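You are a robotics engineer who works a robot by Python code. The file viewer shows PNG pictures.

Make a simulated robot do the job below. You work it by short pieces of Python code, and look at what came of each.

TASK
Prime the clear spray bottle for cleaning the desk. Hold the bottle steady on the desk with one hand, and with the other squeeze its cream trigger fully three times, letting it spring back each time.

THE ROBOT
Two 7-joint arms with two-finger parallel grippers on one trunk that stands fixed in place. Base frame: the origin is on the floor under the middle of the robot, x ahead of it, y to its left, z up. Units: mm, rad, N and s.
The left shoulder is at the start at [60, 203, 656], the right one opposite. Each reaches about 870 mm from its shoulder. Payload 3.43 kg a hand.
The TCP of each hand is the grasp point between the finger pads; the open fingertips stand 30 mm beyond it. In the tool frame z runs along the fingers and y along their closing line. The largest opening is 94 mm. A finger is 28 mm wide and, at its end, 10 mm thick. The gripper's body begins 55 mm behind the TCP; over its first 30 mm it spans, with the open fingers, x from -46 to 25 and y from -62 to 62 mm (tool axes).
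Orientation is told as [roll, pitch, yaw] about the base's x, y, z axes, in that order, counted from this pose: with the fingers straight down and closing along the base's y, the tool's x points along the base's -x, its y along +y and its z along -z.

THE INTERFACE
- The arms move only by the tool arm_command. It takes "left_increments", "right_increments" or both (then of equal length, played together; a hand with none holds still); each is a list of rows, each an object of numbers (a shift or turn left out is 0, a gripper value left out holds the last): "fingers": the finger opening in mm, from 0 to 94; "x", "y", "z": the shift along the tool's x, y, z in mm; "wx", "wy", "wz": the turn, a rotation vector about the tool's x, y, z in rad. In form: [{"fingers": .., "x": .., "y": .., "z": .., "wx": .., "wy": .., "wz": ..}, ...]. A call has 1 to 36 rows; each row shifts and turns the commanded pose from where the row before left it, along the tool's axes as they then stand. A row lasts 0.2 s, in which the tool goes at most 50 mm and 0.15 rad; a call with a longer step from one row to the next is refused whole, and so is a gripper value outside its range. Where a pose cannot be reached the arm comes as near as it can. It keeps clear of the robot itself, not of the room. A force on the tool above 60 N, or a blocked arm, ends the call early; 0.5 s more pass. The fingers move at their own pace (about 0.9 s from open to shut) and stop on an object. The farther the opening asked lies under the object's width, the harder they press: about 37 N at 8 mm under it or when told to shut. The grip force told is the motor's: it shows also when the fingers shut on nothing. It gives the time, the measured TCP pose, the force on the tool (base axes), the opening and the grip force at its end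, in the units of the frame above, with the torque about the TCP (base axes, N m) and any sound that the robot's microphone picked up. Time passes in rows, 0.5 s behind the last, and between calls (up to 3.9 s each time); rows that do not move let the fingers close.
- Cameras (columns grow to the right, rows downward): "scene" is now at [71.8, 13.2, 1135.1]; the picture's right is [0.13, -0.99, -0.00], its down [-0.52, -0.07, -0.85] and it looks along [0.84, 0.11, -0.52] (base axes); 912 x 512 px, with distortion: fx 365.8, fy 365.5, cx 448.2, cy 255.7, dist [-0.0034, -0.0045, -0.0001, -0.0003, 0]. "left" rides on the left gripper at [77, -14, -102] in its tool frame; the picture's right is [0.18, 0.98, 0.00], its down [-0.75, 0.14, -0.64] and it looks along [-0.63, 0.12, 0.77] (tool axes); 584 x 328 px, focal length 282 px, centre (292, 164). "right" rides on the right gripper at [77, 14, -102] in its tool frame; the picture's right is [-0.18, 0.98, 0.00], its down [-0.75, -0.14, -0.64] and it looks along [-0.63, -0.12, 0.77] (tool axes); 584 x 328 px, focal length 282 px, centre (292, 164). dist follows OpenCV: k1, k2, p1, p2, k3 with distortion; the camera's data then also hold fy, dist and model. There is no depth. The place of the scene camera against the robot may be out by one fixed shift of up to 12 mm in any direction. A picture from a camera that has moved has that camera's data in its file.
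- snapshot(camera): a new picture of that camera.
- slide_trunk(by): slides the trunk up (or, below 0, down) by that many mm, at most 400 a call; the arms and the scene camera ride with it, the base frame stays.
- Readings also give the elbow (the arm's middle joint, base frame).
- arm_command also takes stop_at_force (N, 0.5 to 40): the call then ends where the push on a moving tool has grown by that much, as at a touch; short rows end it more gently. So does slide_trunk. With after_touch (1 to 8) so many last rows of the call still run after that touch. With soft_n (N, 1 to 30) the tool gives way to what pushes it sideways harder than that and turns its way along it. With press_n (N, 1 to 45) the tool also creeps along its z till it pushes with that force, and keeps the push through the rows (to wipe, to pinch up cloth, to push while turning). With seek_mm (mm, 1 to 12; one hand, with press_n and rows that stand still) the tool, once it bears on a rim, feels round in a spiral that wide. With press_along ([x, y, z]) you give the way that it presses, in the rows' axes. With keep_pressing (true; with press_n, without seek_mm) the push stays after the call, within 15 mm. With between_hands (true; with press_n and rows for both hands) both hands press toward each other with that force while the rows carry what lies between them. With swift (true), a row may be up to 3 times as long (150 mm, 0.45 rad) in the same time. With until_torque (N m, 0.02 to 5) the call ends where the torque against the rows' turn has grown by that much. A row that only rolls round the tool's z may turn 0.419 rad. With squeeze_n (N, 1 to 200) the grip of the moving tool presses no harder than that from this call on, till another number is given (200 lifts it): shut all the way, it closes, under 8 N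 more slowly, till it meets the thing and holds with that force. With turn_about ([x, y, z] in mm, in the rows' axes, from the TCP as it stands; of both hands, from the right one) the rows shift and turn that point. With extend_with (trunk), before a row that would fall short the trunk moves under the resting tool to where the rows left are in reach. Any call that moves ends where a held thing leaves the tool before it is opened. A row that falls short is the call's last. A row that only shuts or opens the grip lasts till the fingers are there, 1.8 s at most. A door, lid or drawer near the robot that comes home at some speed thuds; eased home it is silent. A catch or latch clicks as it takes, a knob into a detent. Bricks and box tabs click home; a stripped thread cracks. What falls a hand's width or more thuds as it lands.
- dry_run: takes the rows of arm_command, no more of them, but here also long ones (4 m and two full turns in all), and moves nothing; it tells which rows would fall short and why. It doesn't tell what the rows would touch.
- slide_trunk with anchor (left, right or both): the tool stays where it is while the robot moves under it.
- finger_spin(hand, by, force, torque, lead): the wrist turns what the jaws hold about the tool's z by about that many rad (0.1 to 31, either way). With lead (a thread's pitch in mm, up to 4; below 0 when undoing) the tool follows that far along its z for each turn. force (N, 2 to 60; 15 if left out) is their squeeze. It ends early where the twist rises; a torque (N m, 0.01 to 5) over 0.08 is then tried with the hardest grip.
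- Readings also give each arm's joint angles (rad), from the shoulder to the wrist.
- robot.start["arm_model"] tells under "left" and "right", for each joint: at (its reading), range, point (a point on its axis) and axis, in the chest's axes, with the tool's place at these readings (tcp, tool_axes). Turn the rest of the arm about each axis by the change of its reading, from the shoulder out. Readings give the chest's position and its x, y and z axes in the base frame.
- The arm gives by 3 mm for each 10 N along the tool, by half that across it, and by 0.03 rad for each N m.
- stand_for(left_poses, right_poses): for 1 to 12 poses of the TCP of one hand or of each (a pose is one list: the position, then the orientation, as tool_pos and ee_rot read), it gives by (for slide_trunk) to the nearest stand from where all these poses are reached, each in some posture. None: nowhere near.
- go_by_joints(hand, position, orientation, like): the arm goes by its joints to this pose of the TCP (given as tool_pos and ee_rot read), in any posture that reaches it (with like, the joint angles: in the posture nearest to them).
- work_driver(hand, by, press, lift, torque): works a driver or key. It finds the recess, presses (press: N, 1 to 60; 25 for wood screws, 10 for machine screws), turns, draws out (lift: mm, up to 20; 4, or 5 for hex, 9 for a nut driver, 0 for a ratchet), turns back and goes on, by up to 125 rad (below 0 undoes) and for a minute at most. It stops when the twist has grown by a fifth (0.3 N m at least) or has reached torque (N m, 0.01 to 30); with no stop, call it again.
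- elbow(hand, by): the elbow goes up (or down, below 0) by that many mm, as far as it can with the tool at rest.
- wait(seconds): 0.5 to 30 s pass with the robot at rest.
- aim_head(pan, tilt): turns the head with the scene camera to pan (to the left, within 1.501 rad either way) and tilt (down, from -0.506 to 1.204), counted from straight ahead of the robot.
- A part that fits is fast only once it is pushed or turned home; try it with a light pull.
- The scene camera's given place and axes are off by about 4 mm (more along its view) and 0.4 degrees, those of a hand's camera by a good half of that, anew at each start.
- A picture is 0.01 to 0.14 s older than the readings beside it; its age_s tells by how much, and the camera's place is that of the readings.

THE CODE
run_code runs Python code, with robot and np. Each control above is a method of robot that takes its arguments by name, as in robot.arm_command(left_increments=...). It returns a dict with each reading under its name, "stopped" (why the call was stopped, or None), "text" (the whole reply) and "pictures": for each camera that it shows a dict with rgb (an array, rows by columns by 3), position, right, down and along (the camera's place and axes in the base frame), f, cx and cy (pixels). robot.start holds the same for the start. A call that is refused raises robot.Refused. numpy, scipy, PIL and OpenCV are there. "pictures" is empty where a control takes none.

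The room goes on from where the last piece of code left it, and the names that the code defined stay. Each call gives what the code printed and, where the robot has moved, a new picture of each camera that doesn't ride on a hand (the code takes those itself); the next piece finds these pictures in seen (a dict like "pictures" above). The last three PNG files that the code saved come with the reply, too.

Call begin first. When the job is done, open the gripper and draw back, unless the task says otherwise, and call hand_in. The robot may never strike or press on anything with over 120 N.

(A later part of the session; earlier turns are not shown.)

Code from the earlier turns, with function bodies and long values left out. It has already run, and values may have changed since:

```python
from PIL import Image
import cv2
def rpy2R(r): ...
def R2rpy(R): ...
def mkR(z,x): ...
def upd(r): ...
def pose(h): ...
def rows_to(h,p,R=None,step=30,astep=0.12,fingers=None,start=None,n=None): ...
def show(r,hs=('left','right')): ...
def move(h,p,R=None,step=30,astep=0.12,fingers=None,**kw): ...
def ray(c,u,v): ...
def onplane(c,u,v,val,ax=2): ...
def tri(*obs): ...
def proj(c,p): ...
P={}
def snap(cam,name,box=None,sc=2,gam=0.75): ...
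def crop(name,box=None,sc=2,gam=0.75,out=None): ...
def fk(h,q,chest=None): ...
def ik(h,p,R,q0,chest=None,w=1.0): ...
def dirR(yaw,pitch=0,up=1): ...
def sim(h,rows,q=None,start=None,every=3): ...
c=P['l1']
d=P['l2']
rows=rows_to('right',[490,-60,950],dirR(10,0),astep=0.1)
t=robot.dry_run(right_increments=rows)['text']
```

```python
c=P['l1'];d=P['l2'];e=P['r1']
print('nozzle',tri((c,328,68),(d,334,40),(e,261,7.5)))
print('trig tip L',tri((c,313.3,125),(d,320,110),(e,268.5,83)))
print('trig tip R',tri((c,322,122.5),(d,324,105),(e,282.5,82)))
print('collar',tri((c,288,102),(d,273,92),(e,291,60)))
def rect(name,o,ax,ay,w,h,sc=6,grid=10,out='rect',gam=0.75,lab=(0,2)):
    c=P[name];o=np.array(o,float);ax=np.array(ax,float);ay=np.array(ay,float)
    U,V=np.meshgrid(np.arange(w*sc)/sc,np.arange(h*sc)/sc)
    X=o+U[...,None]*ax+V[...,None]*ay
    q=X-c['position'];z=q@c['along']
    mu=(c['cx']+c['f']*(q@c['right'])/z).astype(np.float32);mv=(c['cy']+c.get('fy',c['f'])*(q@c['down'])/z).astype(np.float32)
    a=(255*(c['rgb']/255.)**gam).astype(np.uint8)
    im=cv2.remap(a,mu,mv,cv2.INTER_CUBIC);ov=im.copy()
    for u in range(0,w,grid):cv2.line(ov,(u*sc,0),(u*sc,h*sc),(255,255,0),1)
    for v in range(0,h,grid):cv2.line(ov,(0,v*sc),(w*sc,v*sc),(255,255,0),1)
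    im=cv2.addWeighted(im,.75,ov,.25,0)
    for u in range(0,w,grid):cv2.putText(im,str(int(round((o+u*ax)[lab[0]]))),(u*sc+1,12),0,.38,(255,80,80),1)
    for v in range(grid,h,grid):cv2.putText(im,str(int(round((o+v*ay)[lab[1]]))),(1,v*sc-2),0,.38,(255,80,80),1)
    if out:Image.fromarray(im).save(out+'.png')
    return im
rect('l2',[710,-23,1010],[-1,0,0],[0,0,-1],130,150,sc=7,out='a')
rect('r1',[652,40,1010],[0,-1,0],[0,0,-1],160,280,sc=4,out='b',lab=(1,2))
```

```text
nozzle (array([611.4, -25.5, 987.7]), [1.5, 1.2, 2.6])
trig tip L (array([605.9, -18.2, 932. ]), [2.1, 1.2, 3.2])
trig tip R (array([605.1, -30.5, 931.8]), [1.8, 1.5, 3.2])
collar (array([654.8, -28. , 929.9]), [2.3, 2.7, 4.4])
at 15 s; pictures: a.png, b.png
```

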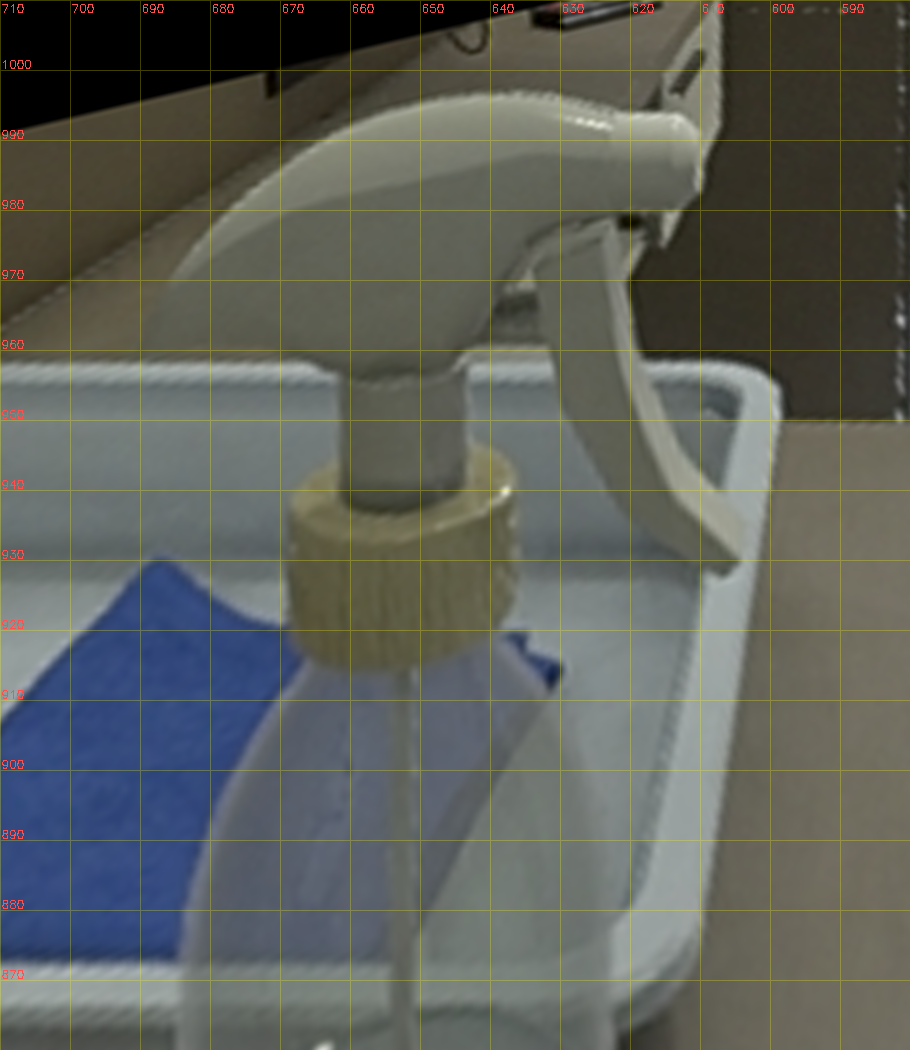

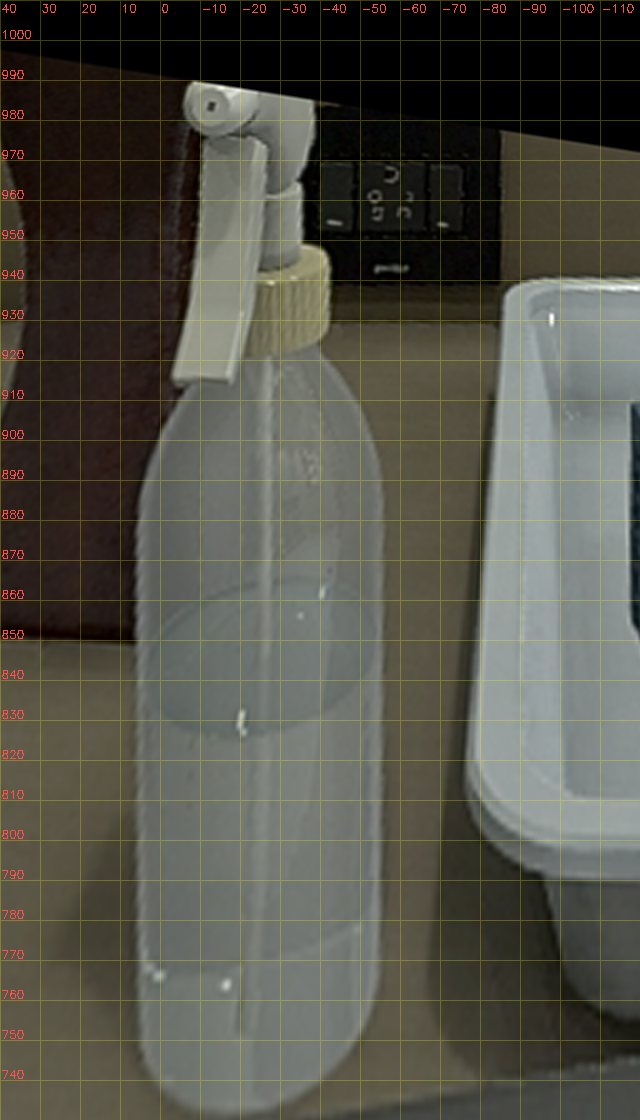

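```python
def epi(a,uv,b,zs):
    return [(z,onplane(P[a],*uv,z).round(),proj(P[b],onplane(P[a],*uv,z)).round(1)) for z in zs]
# overlay tub rim outline hypotheses
for z in (810,820,830):
    print(z,'l2',[onplane(P['l2'],u,v,z)[:2].round() for u,v in [(200,133),(230,141),(297,157),(306,146),(320,112)]],'r1',[onplane(P['r1'],u,v,z)[:2].round() for u,v in [(349,100),(348,145),(358,164),(380,168),(550,163)]])
rows=rows_to('left',[640,-20,938],dirR(-90,0))
print(robot.dry_run(left_increments=rows)['text']);_=sim('left',rows,every=2)
rows=rows_to('right',[648,-25,848],dirR(10,0))
print(robot.dry_run(right_increments=rows)['text']);_=sim('right',rows,every=2)
```

```text
810 l2 [array([761., -77.]), array([719., -83.]), array([627., -99.]), array([ 622., -131.]), array([ 628., -242.])] r1 [array([794., -75.]), array([679., -76.]), array([642., -88.]), array([ 634., -111.]), array([ 634., -269.])]
820 l2 [array([753., -66.]), array([713., -71.]), array([625., -87.]), array([ 621., -117.]), array([ 626., -223.])] r1 [array([776., -76.]), array([666., -77.]), array([631., -88.]), array([ 623., -111.]), array([ 623., -261.])]
830 l2 [array([746., -54.]), array([707., -59.]), array([623., -74.]), array([ 619., -103.]), array([ 624., -204.])] r1 [array([758., -77.]), array([653., -77.]), array([620., -88.]), array([ 612., -110.]), array([ 612., -253.])]
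every row is in reach
0 0.0 [-0.25  0.45 -0.28  1.19  1.35  1.31  1.52] elbow [238. 271. 944.] wrist [557. 275. 963.] tcp [608.  76. 963.]
2 0.0 [-0.26  0.61 -0.24  1.    1.36  1.38  1.56] elbow [281. 245. 918.] wrist [598. 231. 951.] tcp [624.  28. 951.]
4 0.0 [-0.27  0.82 -0.2   0.7   1.36  1.46  1.67] elbow [329. 212. 872.] wrist [640. 185. 938.] tcp [640. -20. 938.]
every row is in reach
0 0.0 [-0.78 -0.04 -0.1   2.09  0.96 -0.66  1.99] elbow [  80. -307.  984.] wrist [310. -91. 940.] tcp [512. -56. 939.]
2 0.0 [-0.72  0.1  -0.13  2.04  0.76 -0.65  2.19] elbow [ 117. -278.  988.] wrist [355. -81. 909.] tcp [557. -46. 909.]
4 0.0 [-0.65  0.25 -0.13  1.97  0.6  -0.65  2.35] elbow [ 159. -250.  983.] wrist [401. -71. 879.] tcp [603. -35. 878.]
6 0.0 [-0.58  0.39 -0.12  1.86  0.49 -0.66  2.47] elbow [ 202. -225.  970.] wrist [446. -61. 848.] tcp [648. -25. 848.]
at 15 s; pictures: scene
```

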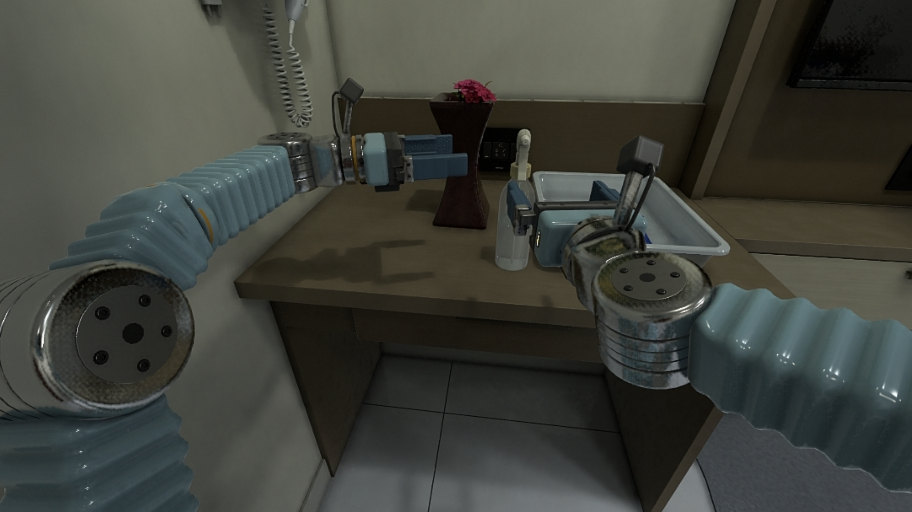

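```python
RR=dirR(10,0);zr=RR[:,2]
B=np.array([653,-25,850.])
r=move('right',B-95*zr,RR,step=20)
snap('right','r2')
c=P['r2'];print({k:v for k,v in c.items() if k!='rgb'})
rect('r2',B+60*RR[:,1]*(-np.sign(-RR[1,1]) if False else np.sign(RR[1,1]))+[0,0,70],-RR[:,1]*np.sign(RR[1,1]),[0,0,-1],140,190,sc=5,out='b',lab=(1,2))
```

```text
stopped None clock 16.9
right tool_pos=[562.2, -42.2, 849.1] ee_rot=[2.177, 1.569, -0.785] contact_force=[0.7, 0.1, -0.3] ft_torque=[-0.02, -0.01, -0.04] width=93.7 grasp_force=0.1 elbow=[135.4, -264.6, 986.7] joint angles=[-0.682, 0.173, -0.14, 2.161, 0.553, -0.771, 2.424]
{'position': array([462.7, -74.1, 927. ]), 'right': array([ 0.1744, -0.9679, -0.1814]), 'down': array([-0.6555,  0.0233, -0.7547]), 'along': array([ 0.7347,  0.2505, -0.6304]), 'f': 282.2, 'cx': 292.0, 'cy': 164.0, 'age_s': 0.025}
at 17 s; pictures: scene, r2.png, b.png
```

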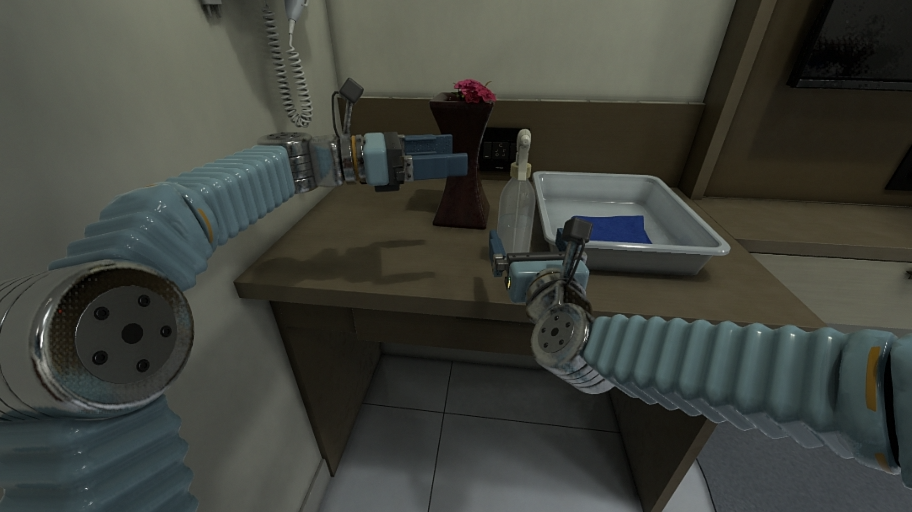

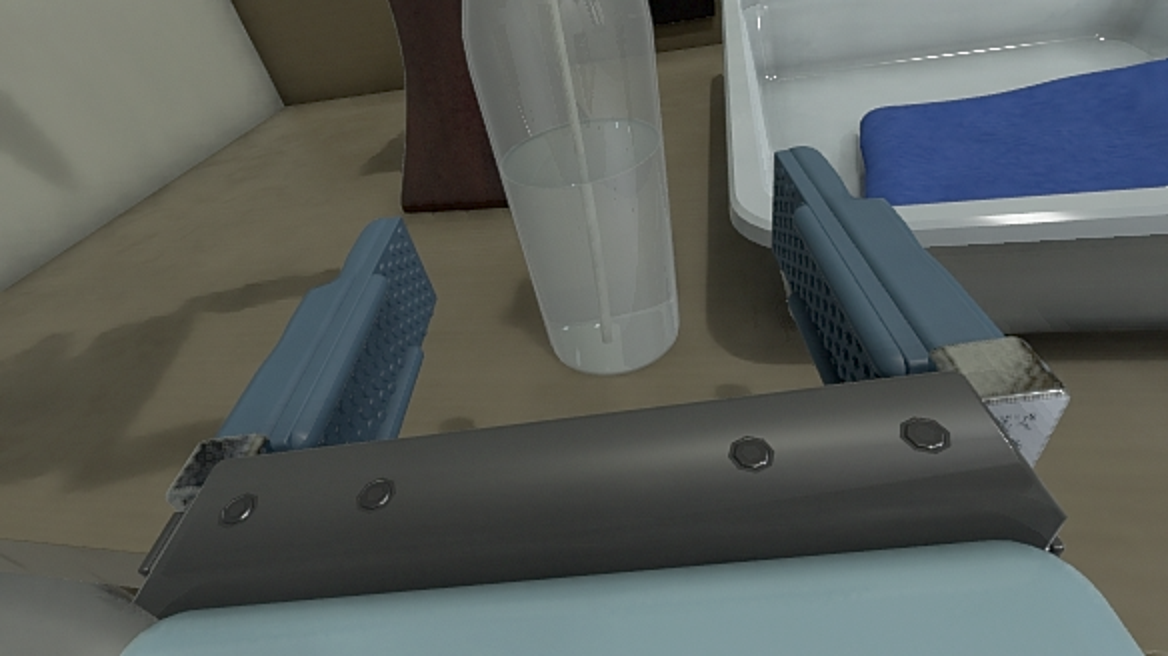

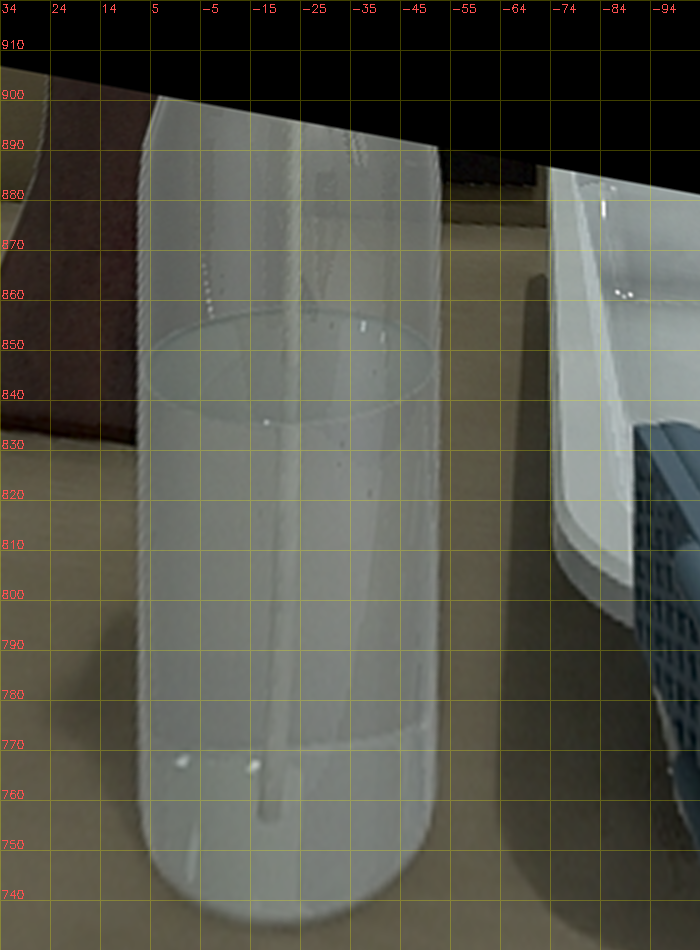

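```python
def intool(h,c,u,v,val,ax=2,ps=None):
    p,R=pose(h) if ps is None else ps;o,d=ray(c,u,v);o=R.T@(o-p);d=R.T@d
    return (o+d*(val-o[ax])/d[ax]).round(1)
print('R tips',[intool('right',P['r2'],u/2,v/2,30) for u,v in [(402,218),(437,298),(775,152),(772,245)]])
print('L tips',[intool('left',P['l2'],u/2,v/2,30) for u,v in [(399,162),(400,258),(768,228),(732,305)]])
B=np.array([653,-23.3,850.])
r=move('right',B-45*zr,RR,step=15,fingers=86,stop_at_force=6)
snap('right','r3')
snap('left','l3')
```

```text
R tips [array([ 14.4, -47. ,  30. ]), array([-12.5, -47. ,  30. ]), array([14.7, 49.7, 30. ]), array([-12.1,  49.7,  30. ])]
L tips [array([ 10.9, -49.4,  30. ]), array([-17.6, -49.8,  30. ]), array([10.3, 47. , 30. ]), array([-16.2,  46.7,  30. ])]
stopped None clock 19.3
right tool_pos=[605.5, -30.7, 850.2] ee_rot=[1.743, 1.568, -1.232] contact_force=[0.3, -0.3, -0.7] ft_torque=[-0.01, 0.01, 0.01] width=86.0 grasp_force=0.0 elbow=[167.1, -240.8, 980.9] joint angles=[-0.646, 0.291, -0.145, 2.005, 0.538, -0.724, 2.435]
at 19 s; pictures: scene, r3.png, l3.png
```

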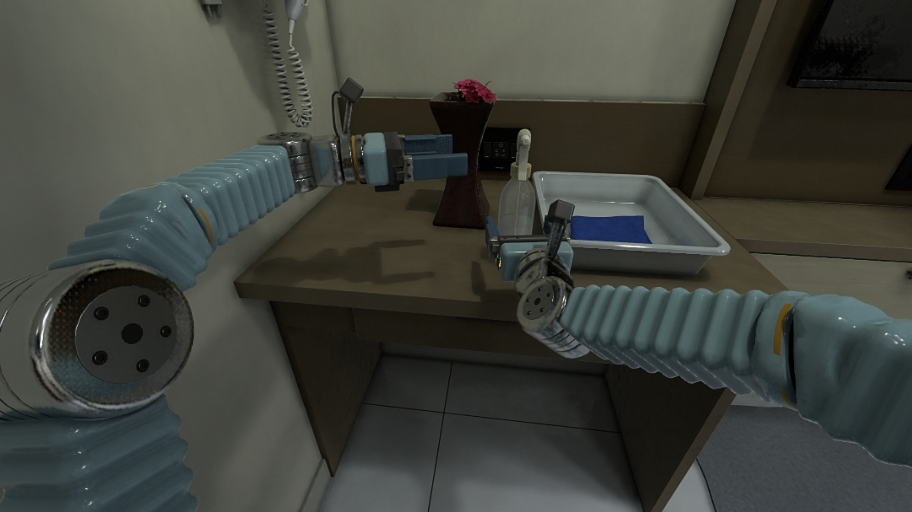

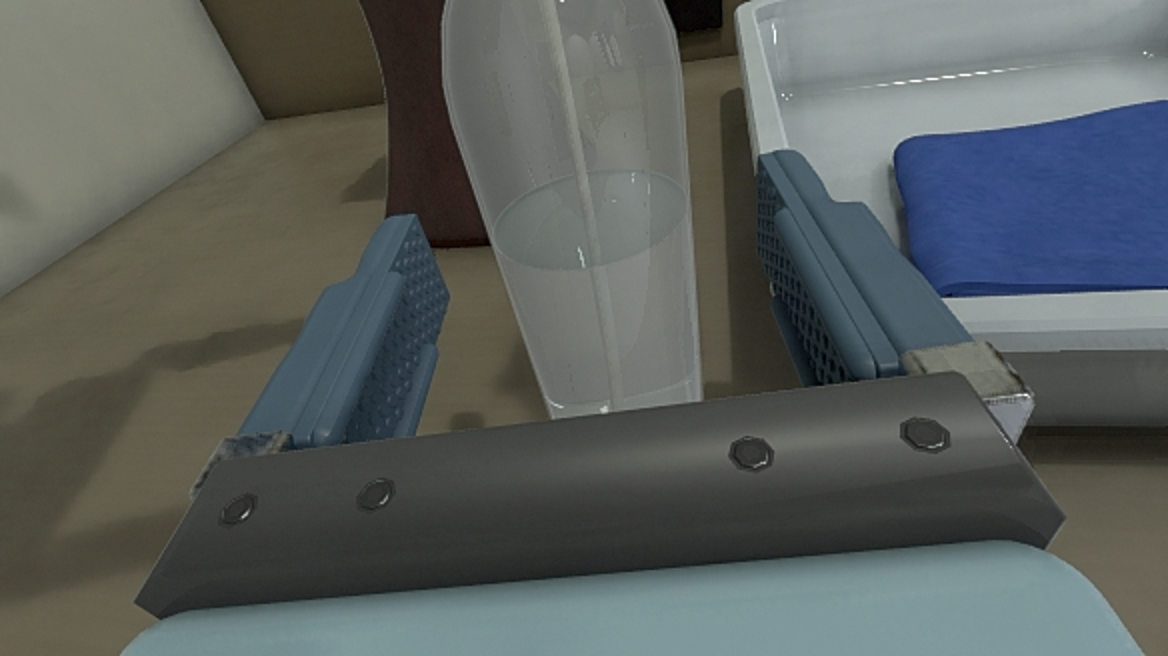

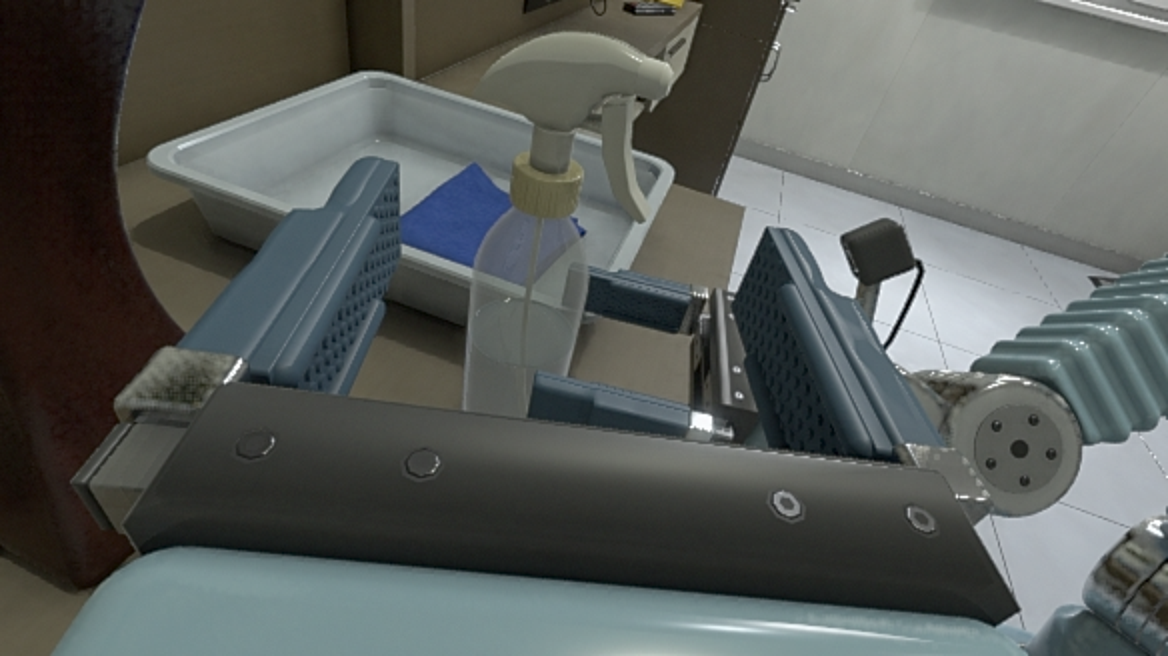

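```python
B=np.array([653,-22.0,850.])
r=move('right',B-3*zr,RR,step=15,stop_at_force=6)
c=snap('right','r4')
# silhouette tangents of the body in tool frame
snap('left','l4')
p,R=pose('right')
im=rect('r4',p+3*R[:,2]-60*R[:,1]+50*R[:,0],R[:,1],-R[:,0],120,90,sc=8,out='b',lab=(1,2))
```

```text
stopped None clock 21.5
right tool_pos=[650.8, -23.0, 848.6] ee_rot=[1.228, 1.567, -1.739] contact_force=[-0.3, 0.4, -0.1] ft_torque=[-0.01, 0.01, -0.03] width=86.0 grasp_force=0.1 elbow=[198.8, -218.6, 970.6] joint angles=[-0.63, 0.4, -0.183, 1.848, 0.494, -0.649, 2.478]
at 21 s; pictures: scene, r4.png, l4.png, b.png
```

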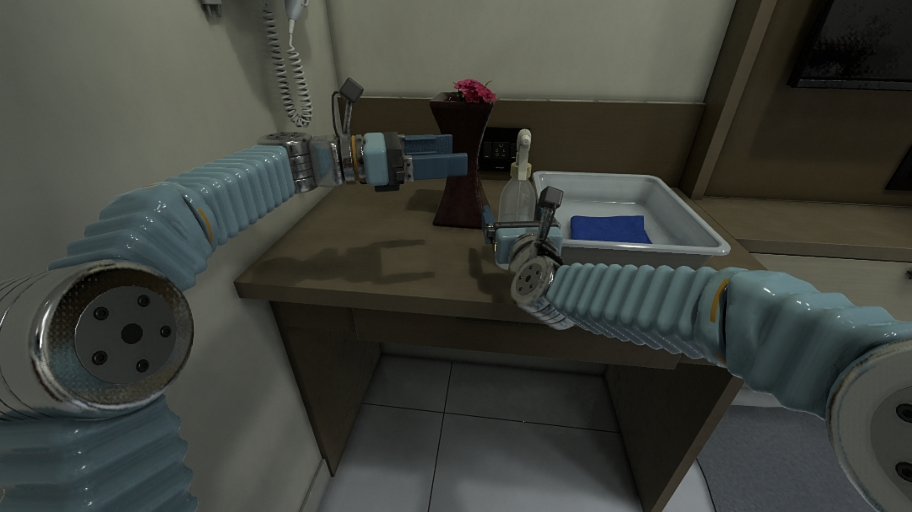

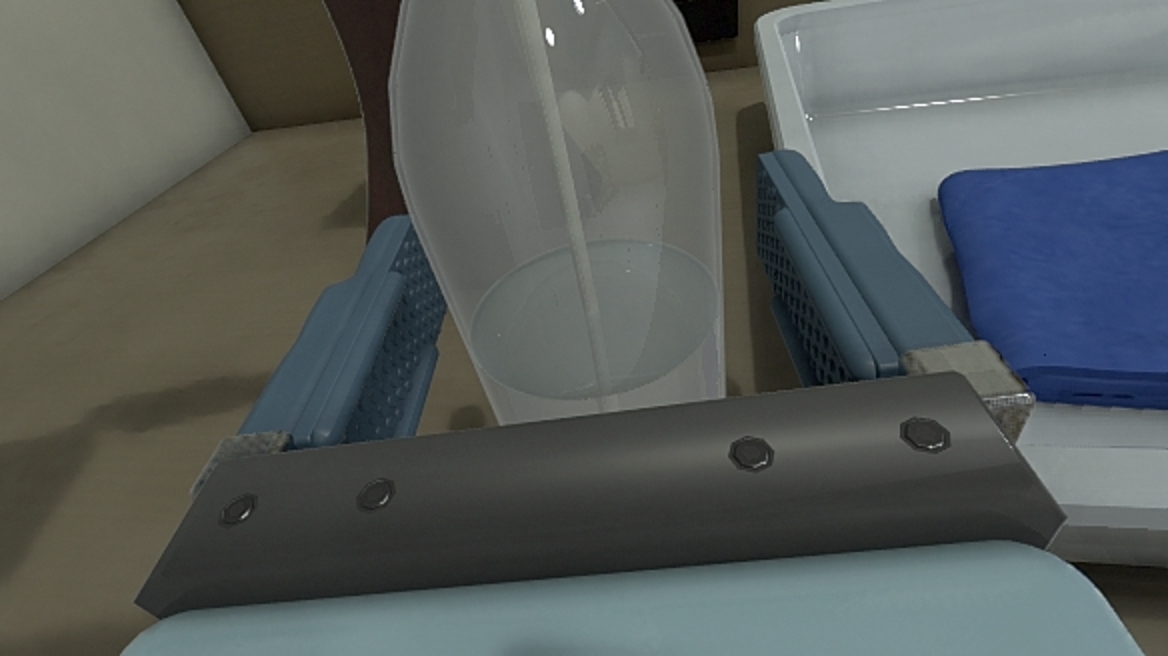

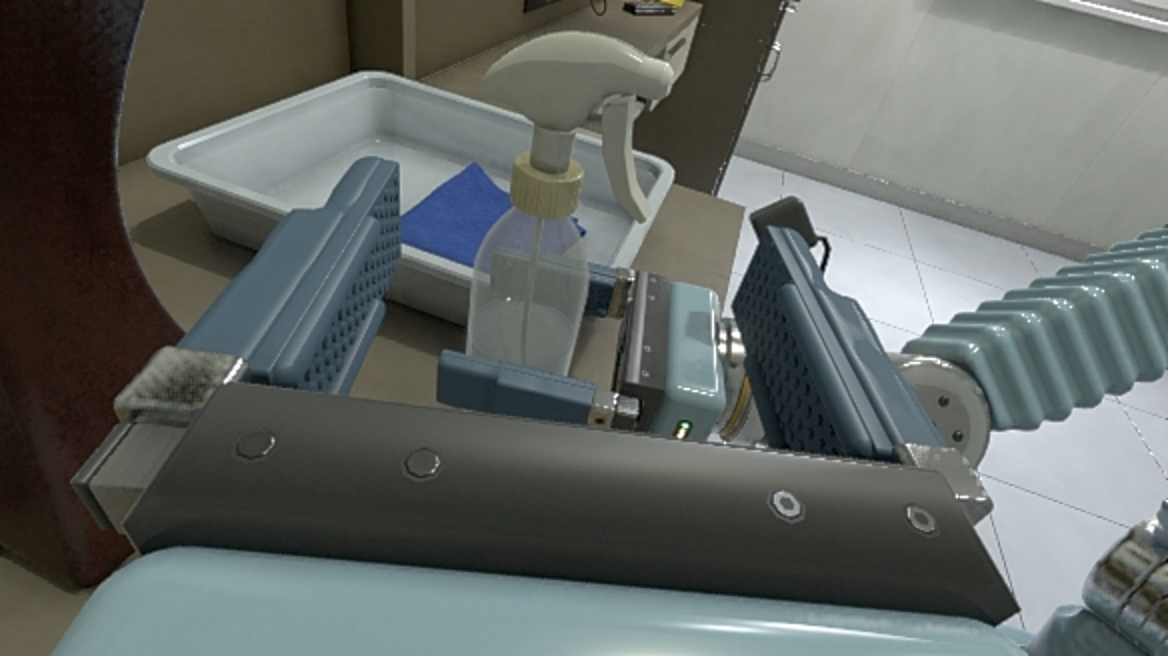

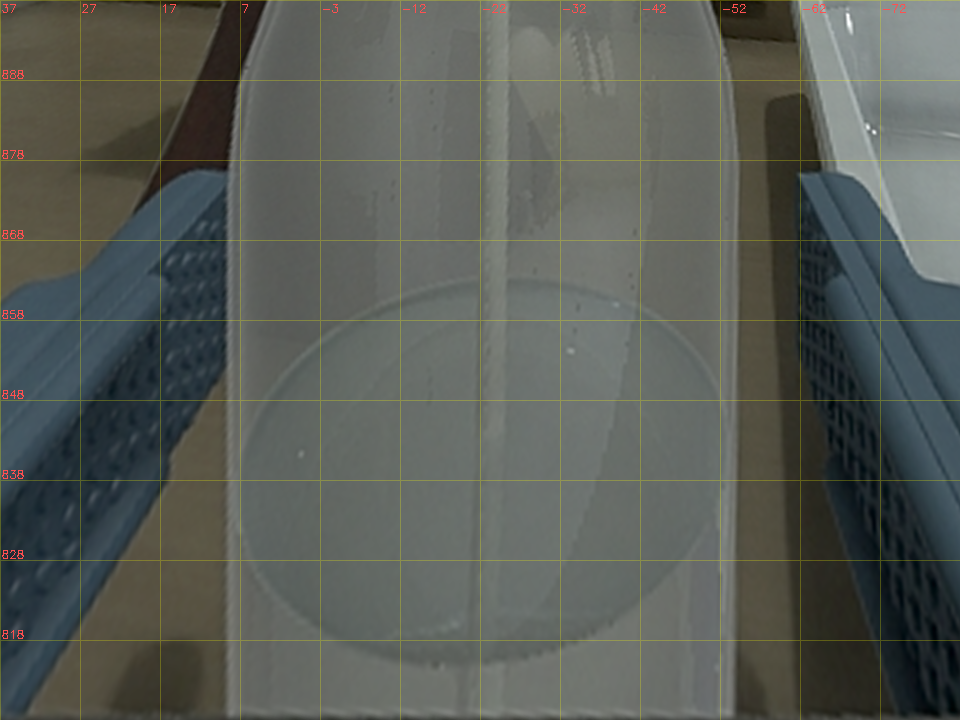

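```python
r=upd(robot.arm_command(right_increments=[{'fingers':68},{'fingers':68}],squeeze_n=22));show(r,('right',))
r=upd(robot.arm_command(right_increments=[{'fingers':45},{},{},{},{}],squeeze_n=22));show(r,('right',));print(r['text'])
snap('left','l5')
```

```text
stopped None clock 22.4
right tool_pos=[650.6, -22.5, 849.0] ee_rot=[-2.345, 1.568, 0.971] contact_force=[0.2, -0.3, -0.5] ft_torque=[-0.01, -0.02, 0.01] width=68.6 grasp_force=0.1 elbow=[198.8, -218.6, 970.6] joint angles=[-0.628, 0.401, -0.18, 1.848, 0.492, -0.654, 2.487]
stopped None clock 24.0
right tool_pos=[649.6, -21.8, 849.9] ee_rot=[-2.639, 1.57, 0.674] contact_force=[-0.6, -0.7, -0.3] ft_torque=[-0.06, -0.06, 0.0] width=61.7 grasp_force=19.5 elbow=[198.8, -218.6, 970.6] joint angles=[-0.628, 0.4, -0.18, 1.848, 0.494, -0.651, 2.484]
clock: 24.0
left_tool_pos: [599.7, 100.3, 969.3]
left_ee_rot: [0.922, 1.568, 2.809]
left_contact_force: [0.6, 0.1, -0.4]
left_mean force: [-0.12, 0.03, -0.12]
left_ft_torque: [0.0, -0.01, -0.03]
left_width: 94.2
left_grasp_force: 0.1
left_joint angles: [-0.25, 0.374, -0.297, 1.255, 1.34, 1.271, 1.52]
left_elbow: [214.9, 282.8, 956.3]
right_tool_pos: [649.6, -21.8, 849.9]
right_ee_rot: [-2.639, 1.57, 0.674]
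right_contact_force: [-0.6, -0.7, -0.3]
right_mean force: [-0.01, -0.17, 0.02]
right_ft_torque: [-0.06, -0.06, 0.0]
right_width: 61.7
right_grasp_force: 19.5
right_joint angles: [-0.628, 0.4, -0.18, 1.848, 0.494, -0.651, 2.484]
right_elbow: [198.8, -218.6, 970.6]
right joints allow a turn about the tool's z of: [2.793, -6.283]
trunk travel left (down, up): [-211.0, 39.0]
chest position: [0.9, -0.5, 653.9]
chest axes: [[1.0, 0.0, -0.0027], [0.0, 1.0, -0.0005], [0.0027, 0.0005, 1.0]]
head pan, tilt: [0.133, 0.548]
at 24 s; pictures: scene, l5.png
```

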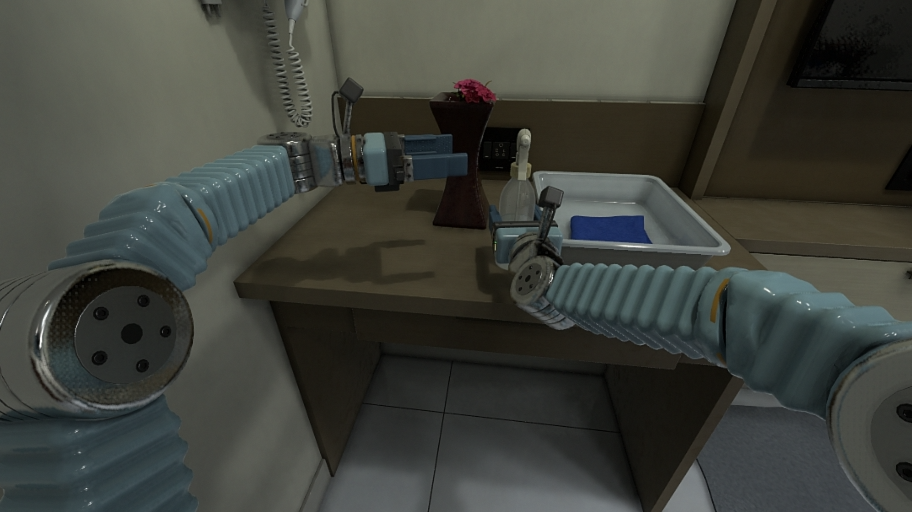

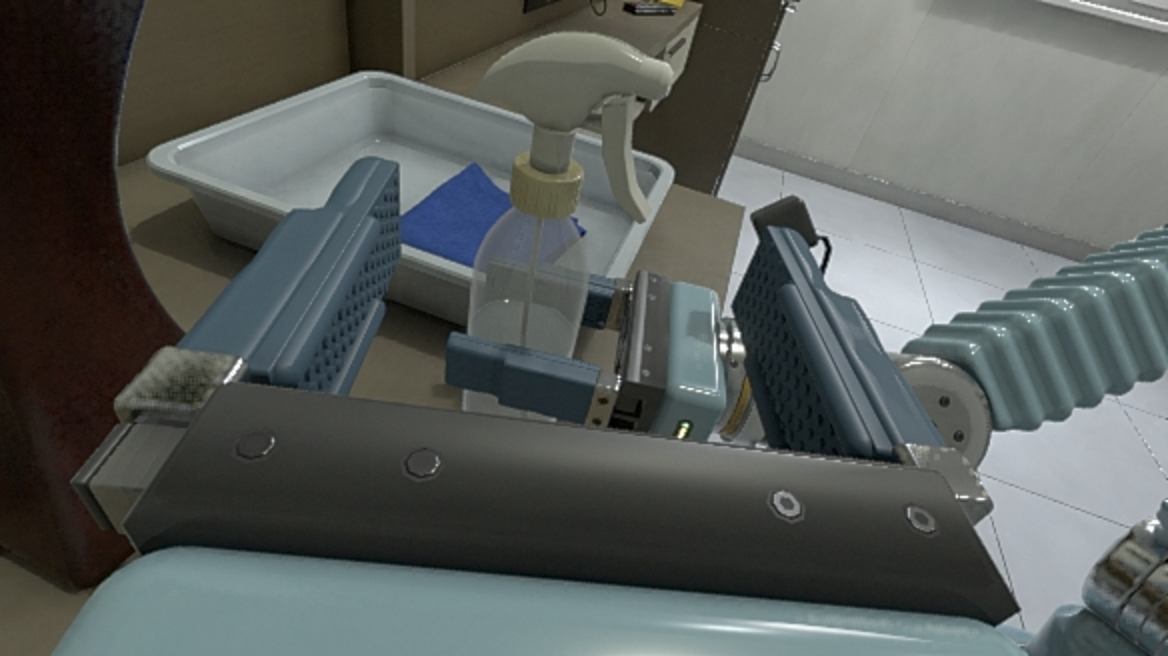

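```python
RL=dirR(-90,0)
rows=rows_to('left',[637,55,941],RL,step=12,astep=0.06)
t=robot.dry_run(left_increments=rows)['text'];print(t)
r=move('left',[637,55,941],RL,step=12,astep=0.06);show(r,('right',))
snap('left','l6')
rect('l6',[710,-22,990],[-1,0,0],[0,0,-1],150,110,sc=7,out='a')
```

```text
every row is in reach
stopped None clock 25.6
left tool_pos=[637.2, 54.7, 944.4] ee_rot=[-0.485, 1.567, 1.087] contact_force=[-0.1, 0.7, 0.1] ft_torque=[0.02, 0.03, -0.02] width=94.2 grasp_force=0.1 elbow=[321.0, 248.1, 876.0] joint angles=[-0.155, 0.773, -0.208, 0.693, 1.363, 1.588, 1.681]
stopped None clock 25.6
right tool_pos=[649.6, -21.9, 849.9] ee_rot=[-1.858, 1.57, 1.457] contact_force=[0.2, -0.2, -0.8] ft_torque=[-0.04, -0.03, -0.02] width=61.7 grasp_force=19.4 elbow=[196.5, -221.0, 970.1] joint angles=[-0.63, 0.398, -0.18, 1.848, 0.496, -0.651, 2.482]
at 26 s; pictures: scene, l6.png, a.png
```

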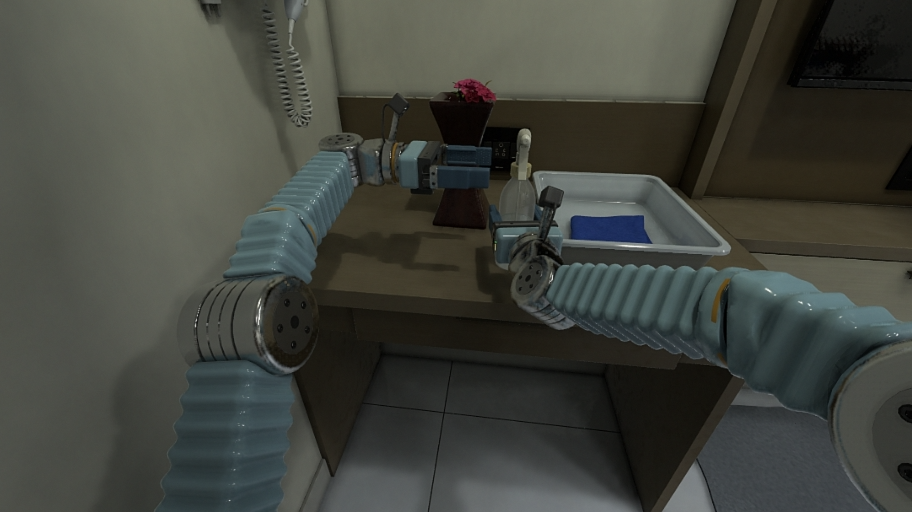

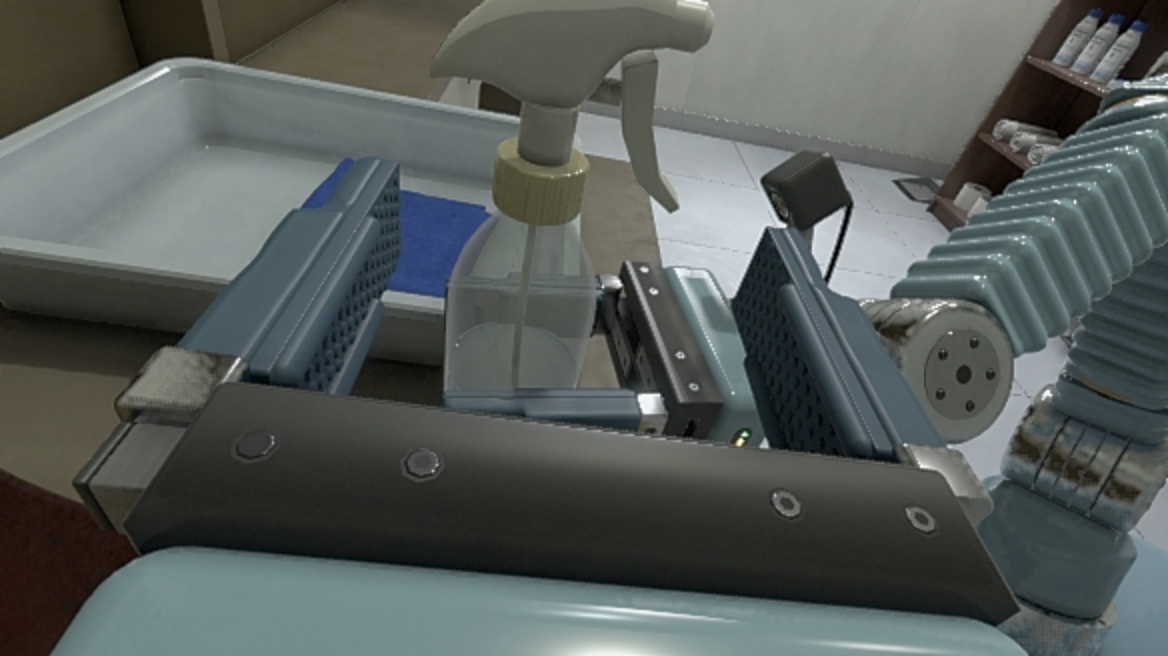

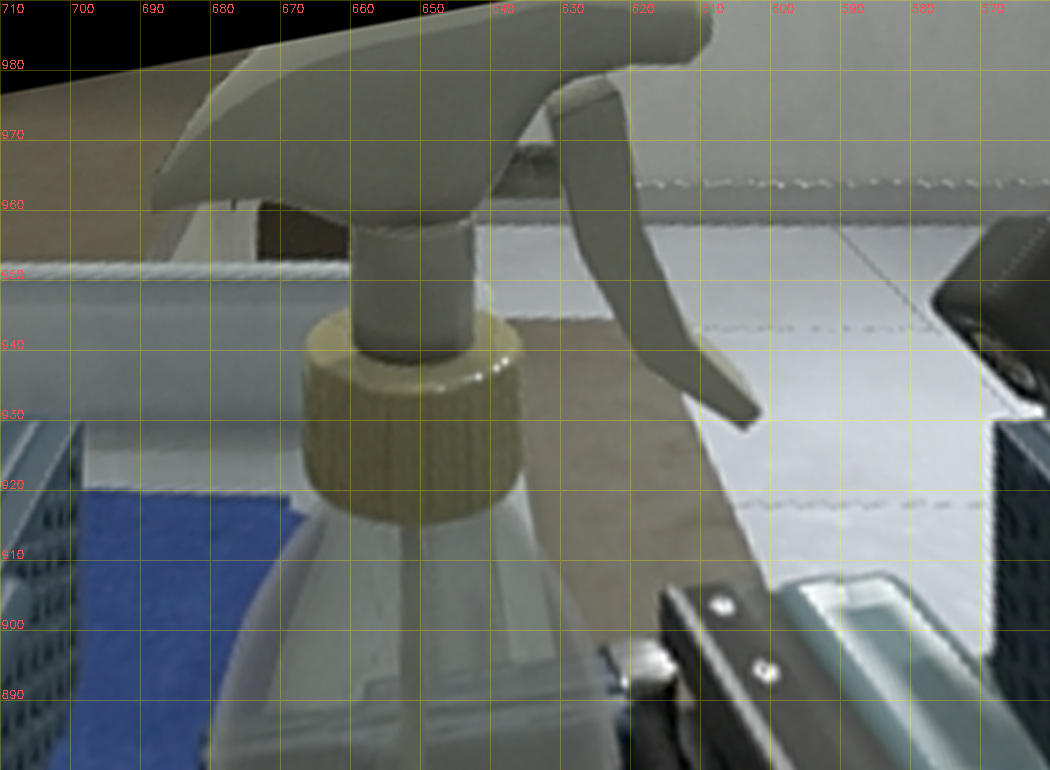

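```python
r=move('left',[633,30,941],RL,step=10,fingers=82,stop_at_force=4)
snap('left','l7')
rect('l7',[700,-22,990],[-1,0,0],[0,0,-1],140,100,sc=7,out='a')
```

```text
stopped None clock 26.9
left tool_pos=[632.2, 30.9, 939.7] ee_rot=[3.132, 1.563, -1.579] contact_force=[-0.7, 0.7, 0.6] ft_torque=[-0.04, 0.04, 0.04] width=81.8 grasp_force=0.1 elbow=[313.3, 239.0, 884.1] joint angles=[-0.197, 0.749, -0.199, 0.784, 1.36, 1.532, 1.632]
at 27 s; pictures: scene, l7.png, a.png
```

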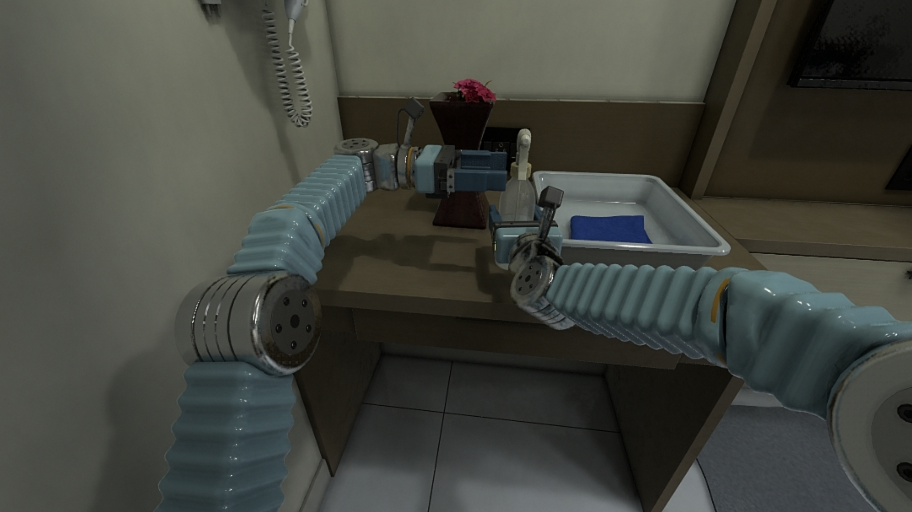

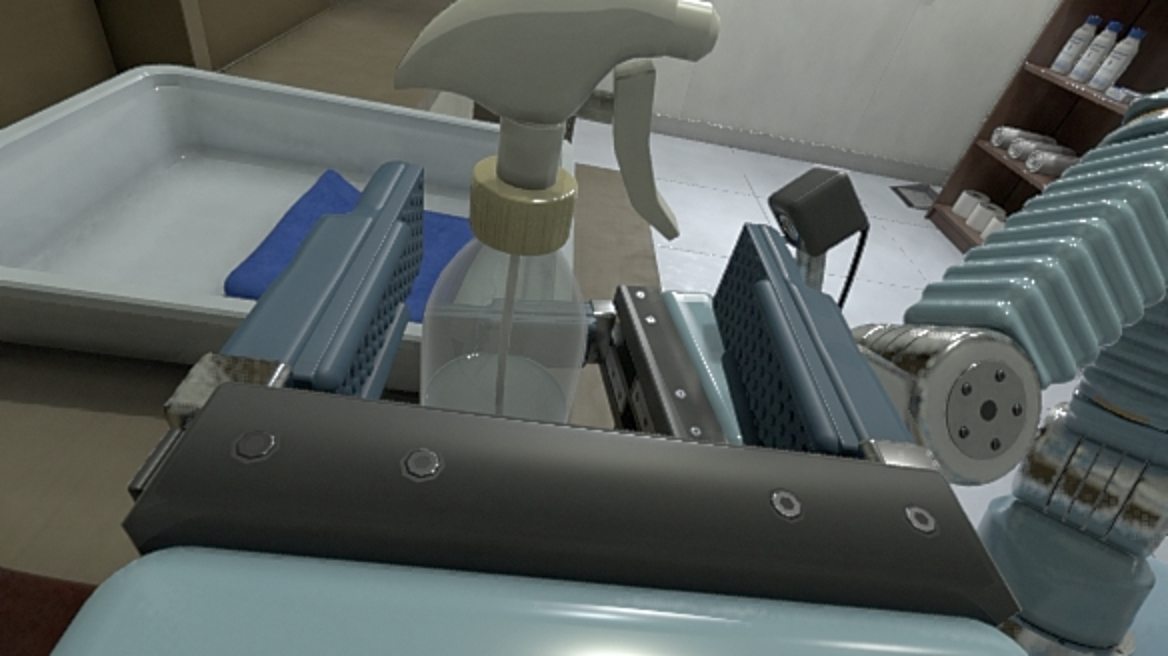

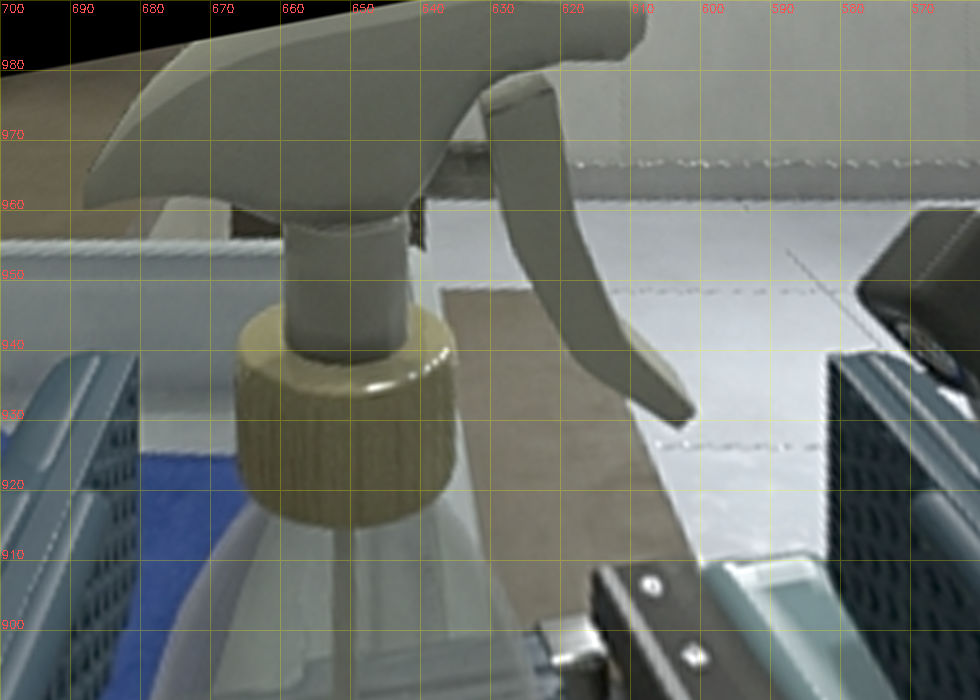

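```python
r=move('left',[632.5,-12,940.5],RL,step=8,fingers=79,stop_at_force=4);show(r,('right',))
snap('left','l8')
rect('l8',[700,-22,990],[-1,0,0],[0,0,-1],140,100,sc=7,out='a')
snap('scene','s8',(450,110,590,250),6)
```

```text
stopped None clock 29.2
left tool_pos=[632.7, -11.9, 940.3] ee_rot=[1.072, 1.567, 2.642] contact_force=[-0.1, 1.0, 0.1] ft_torque=[-0.03, 0.02, 0.01] width=78.7 grasp_force=0.1 elbow=[317.5, 216.3, 883.9] joint angles=[-0.288, 0.773, -0.246, 0.784, 1.384, 1.471, 1.637]
stopped None clock 29.2
right tool_pos=[649.6, -22.0, 849.9] ee_rot=[-1.991, 1.567, 1.328] contact_force=[-0.4, -0.1, 0.2] ft_torque=[-0.04, -0.04, -0.01] width=61.7 grasp_force=19.3 elbow=[197.4, -222.4, 971.9] joint angles=[-0.63, 0.398, -0.18, 1.848, 0.496, -0.651, 2.482]
at 29 s; pictures: scene, l8.png, a.png, s8.png
```

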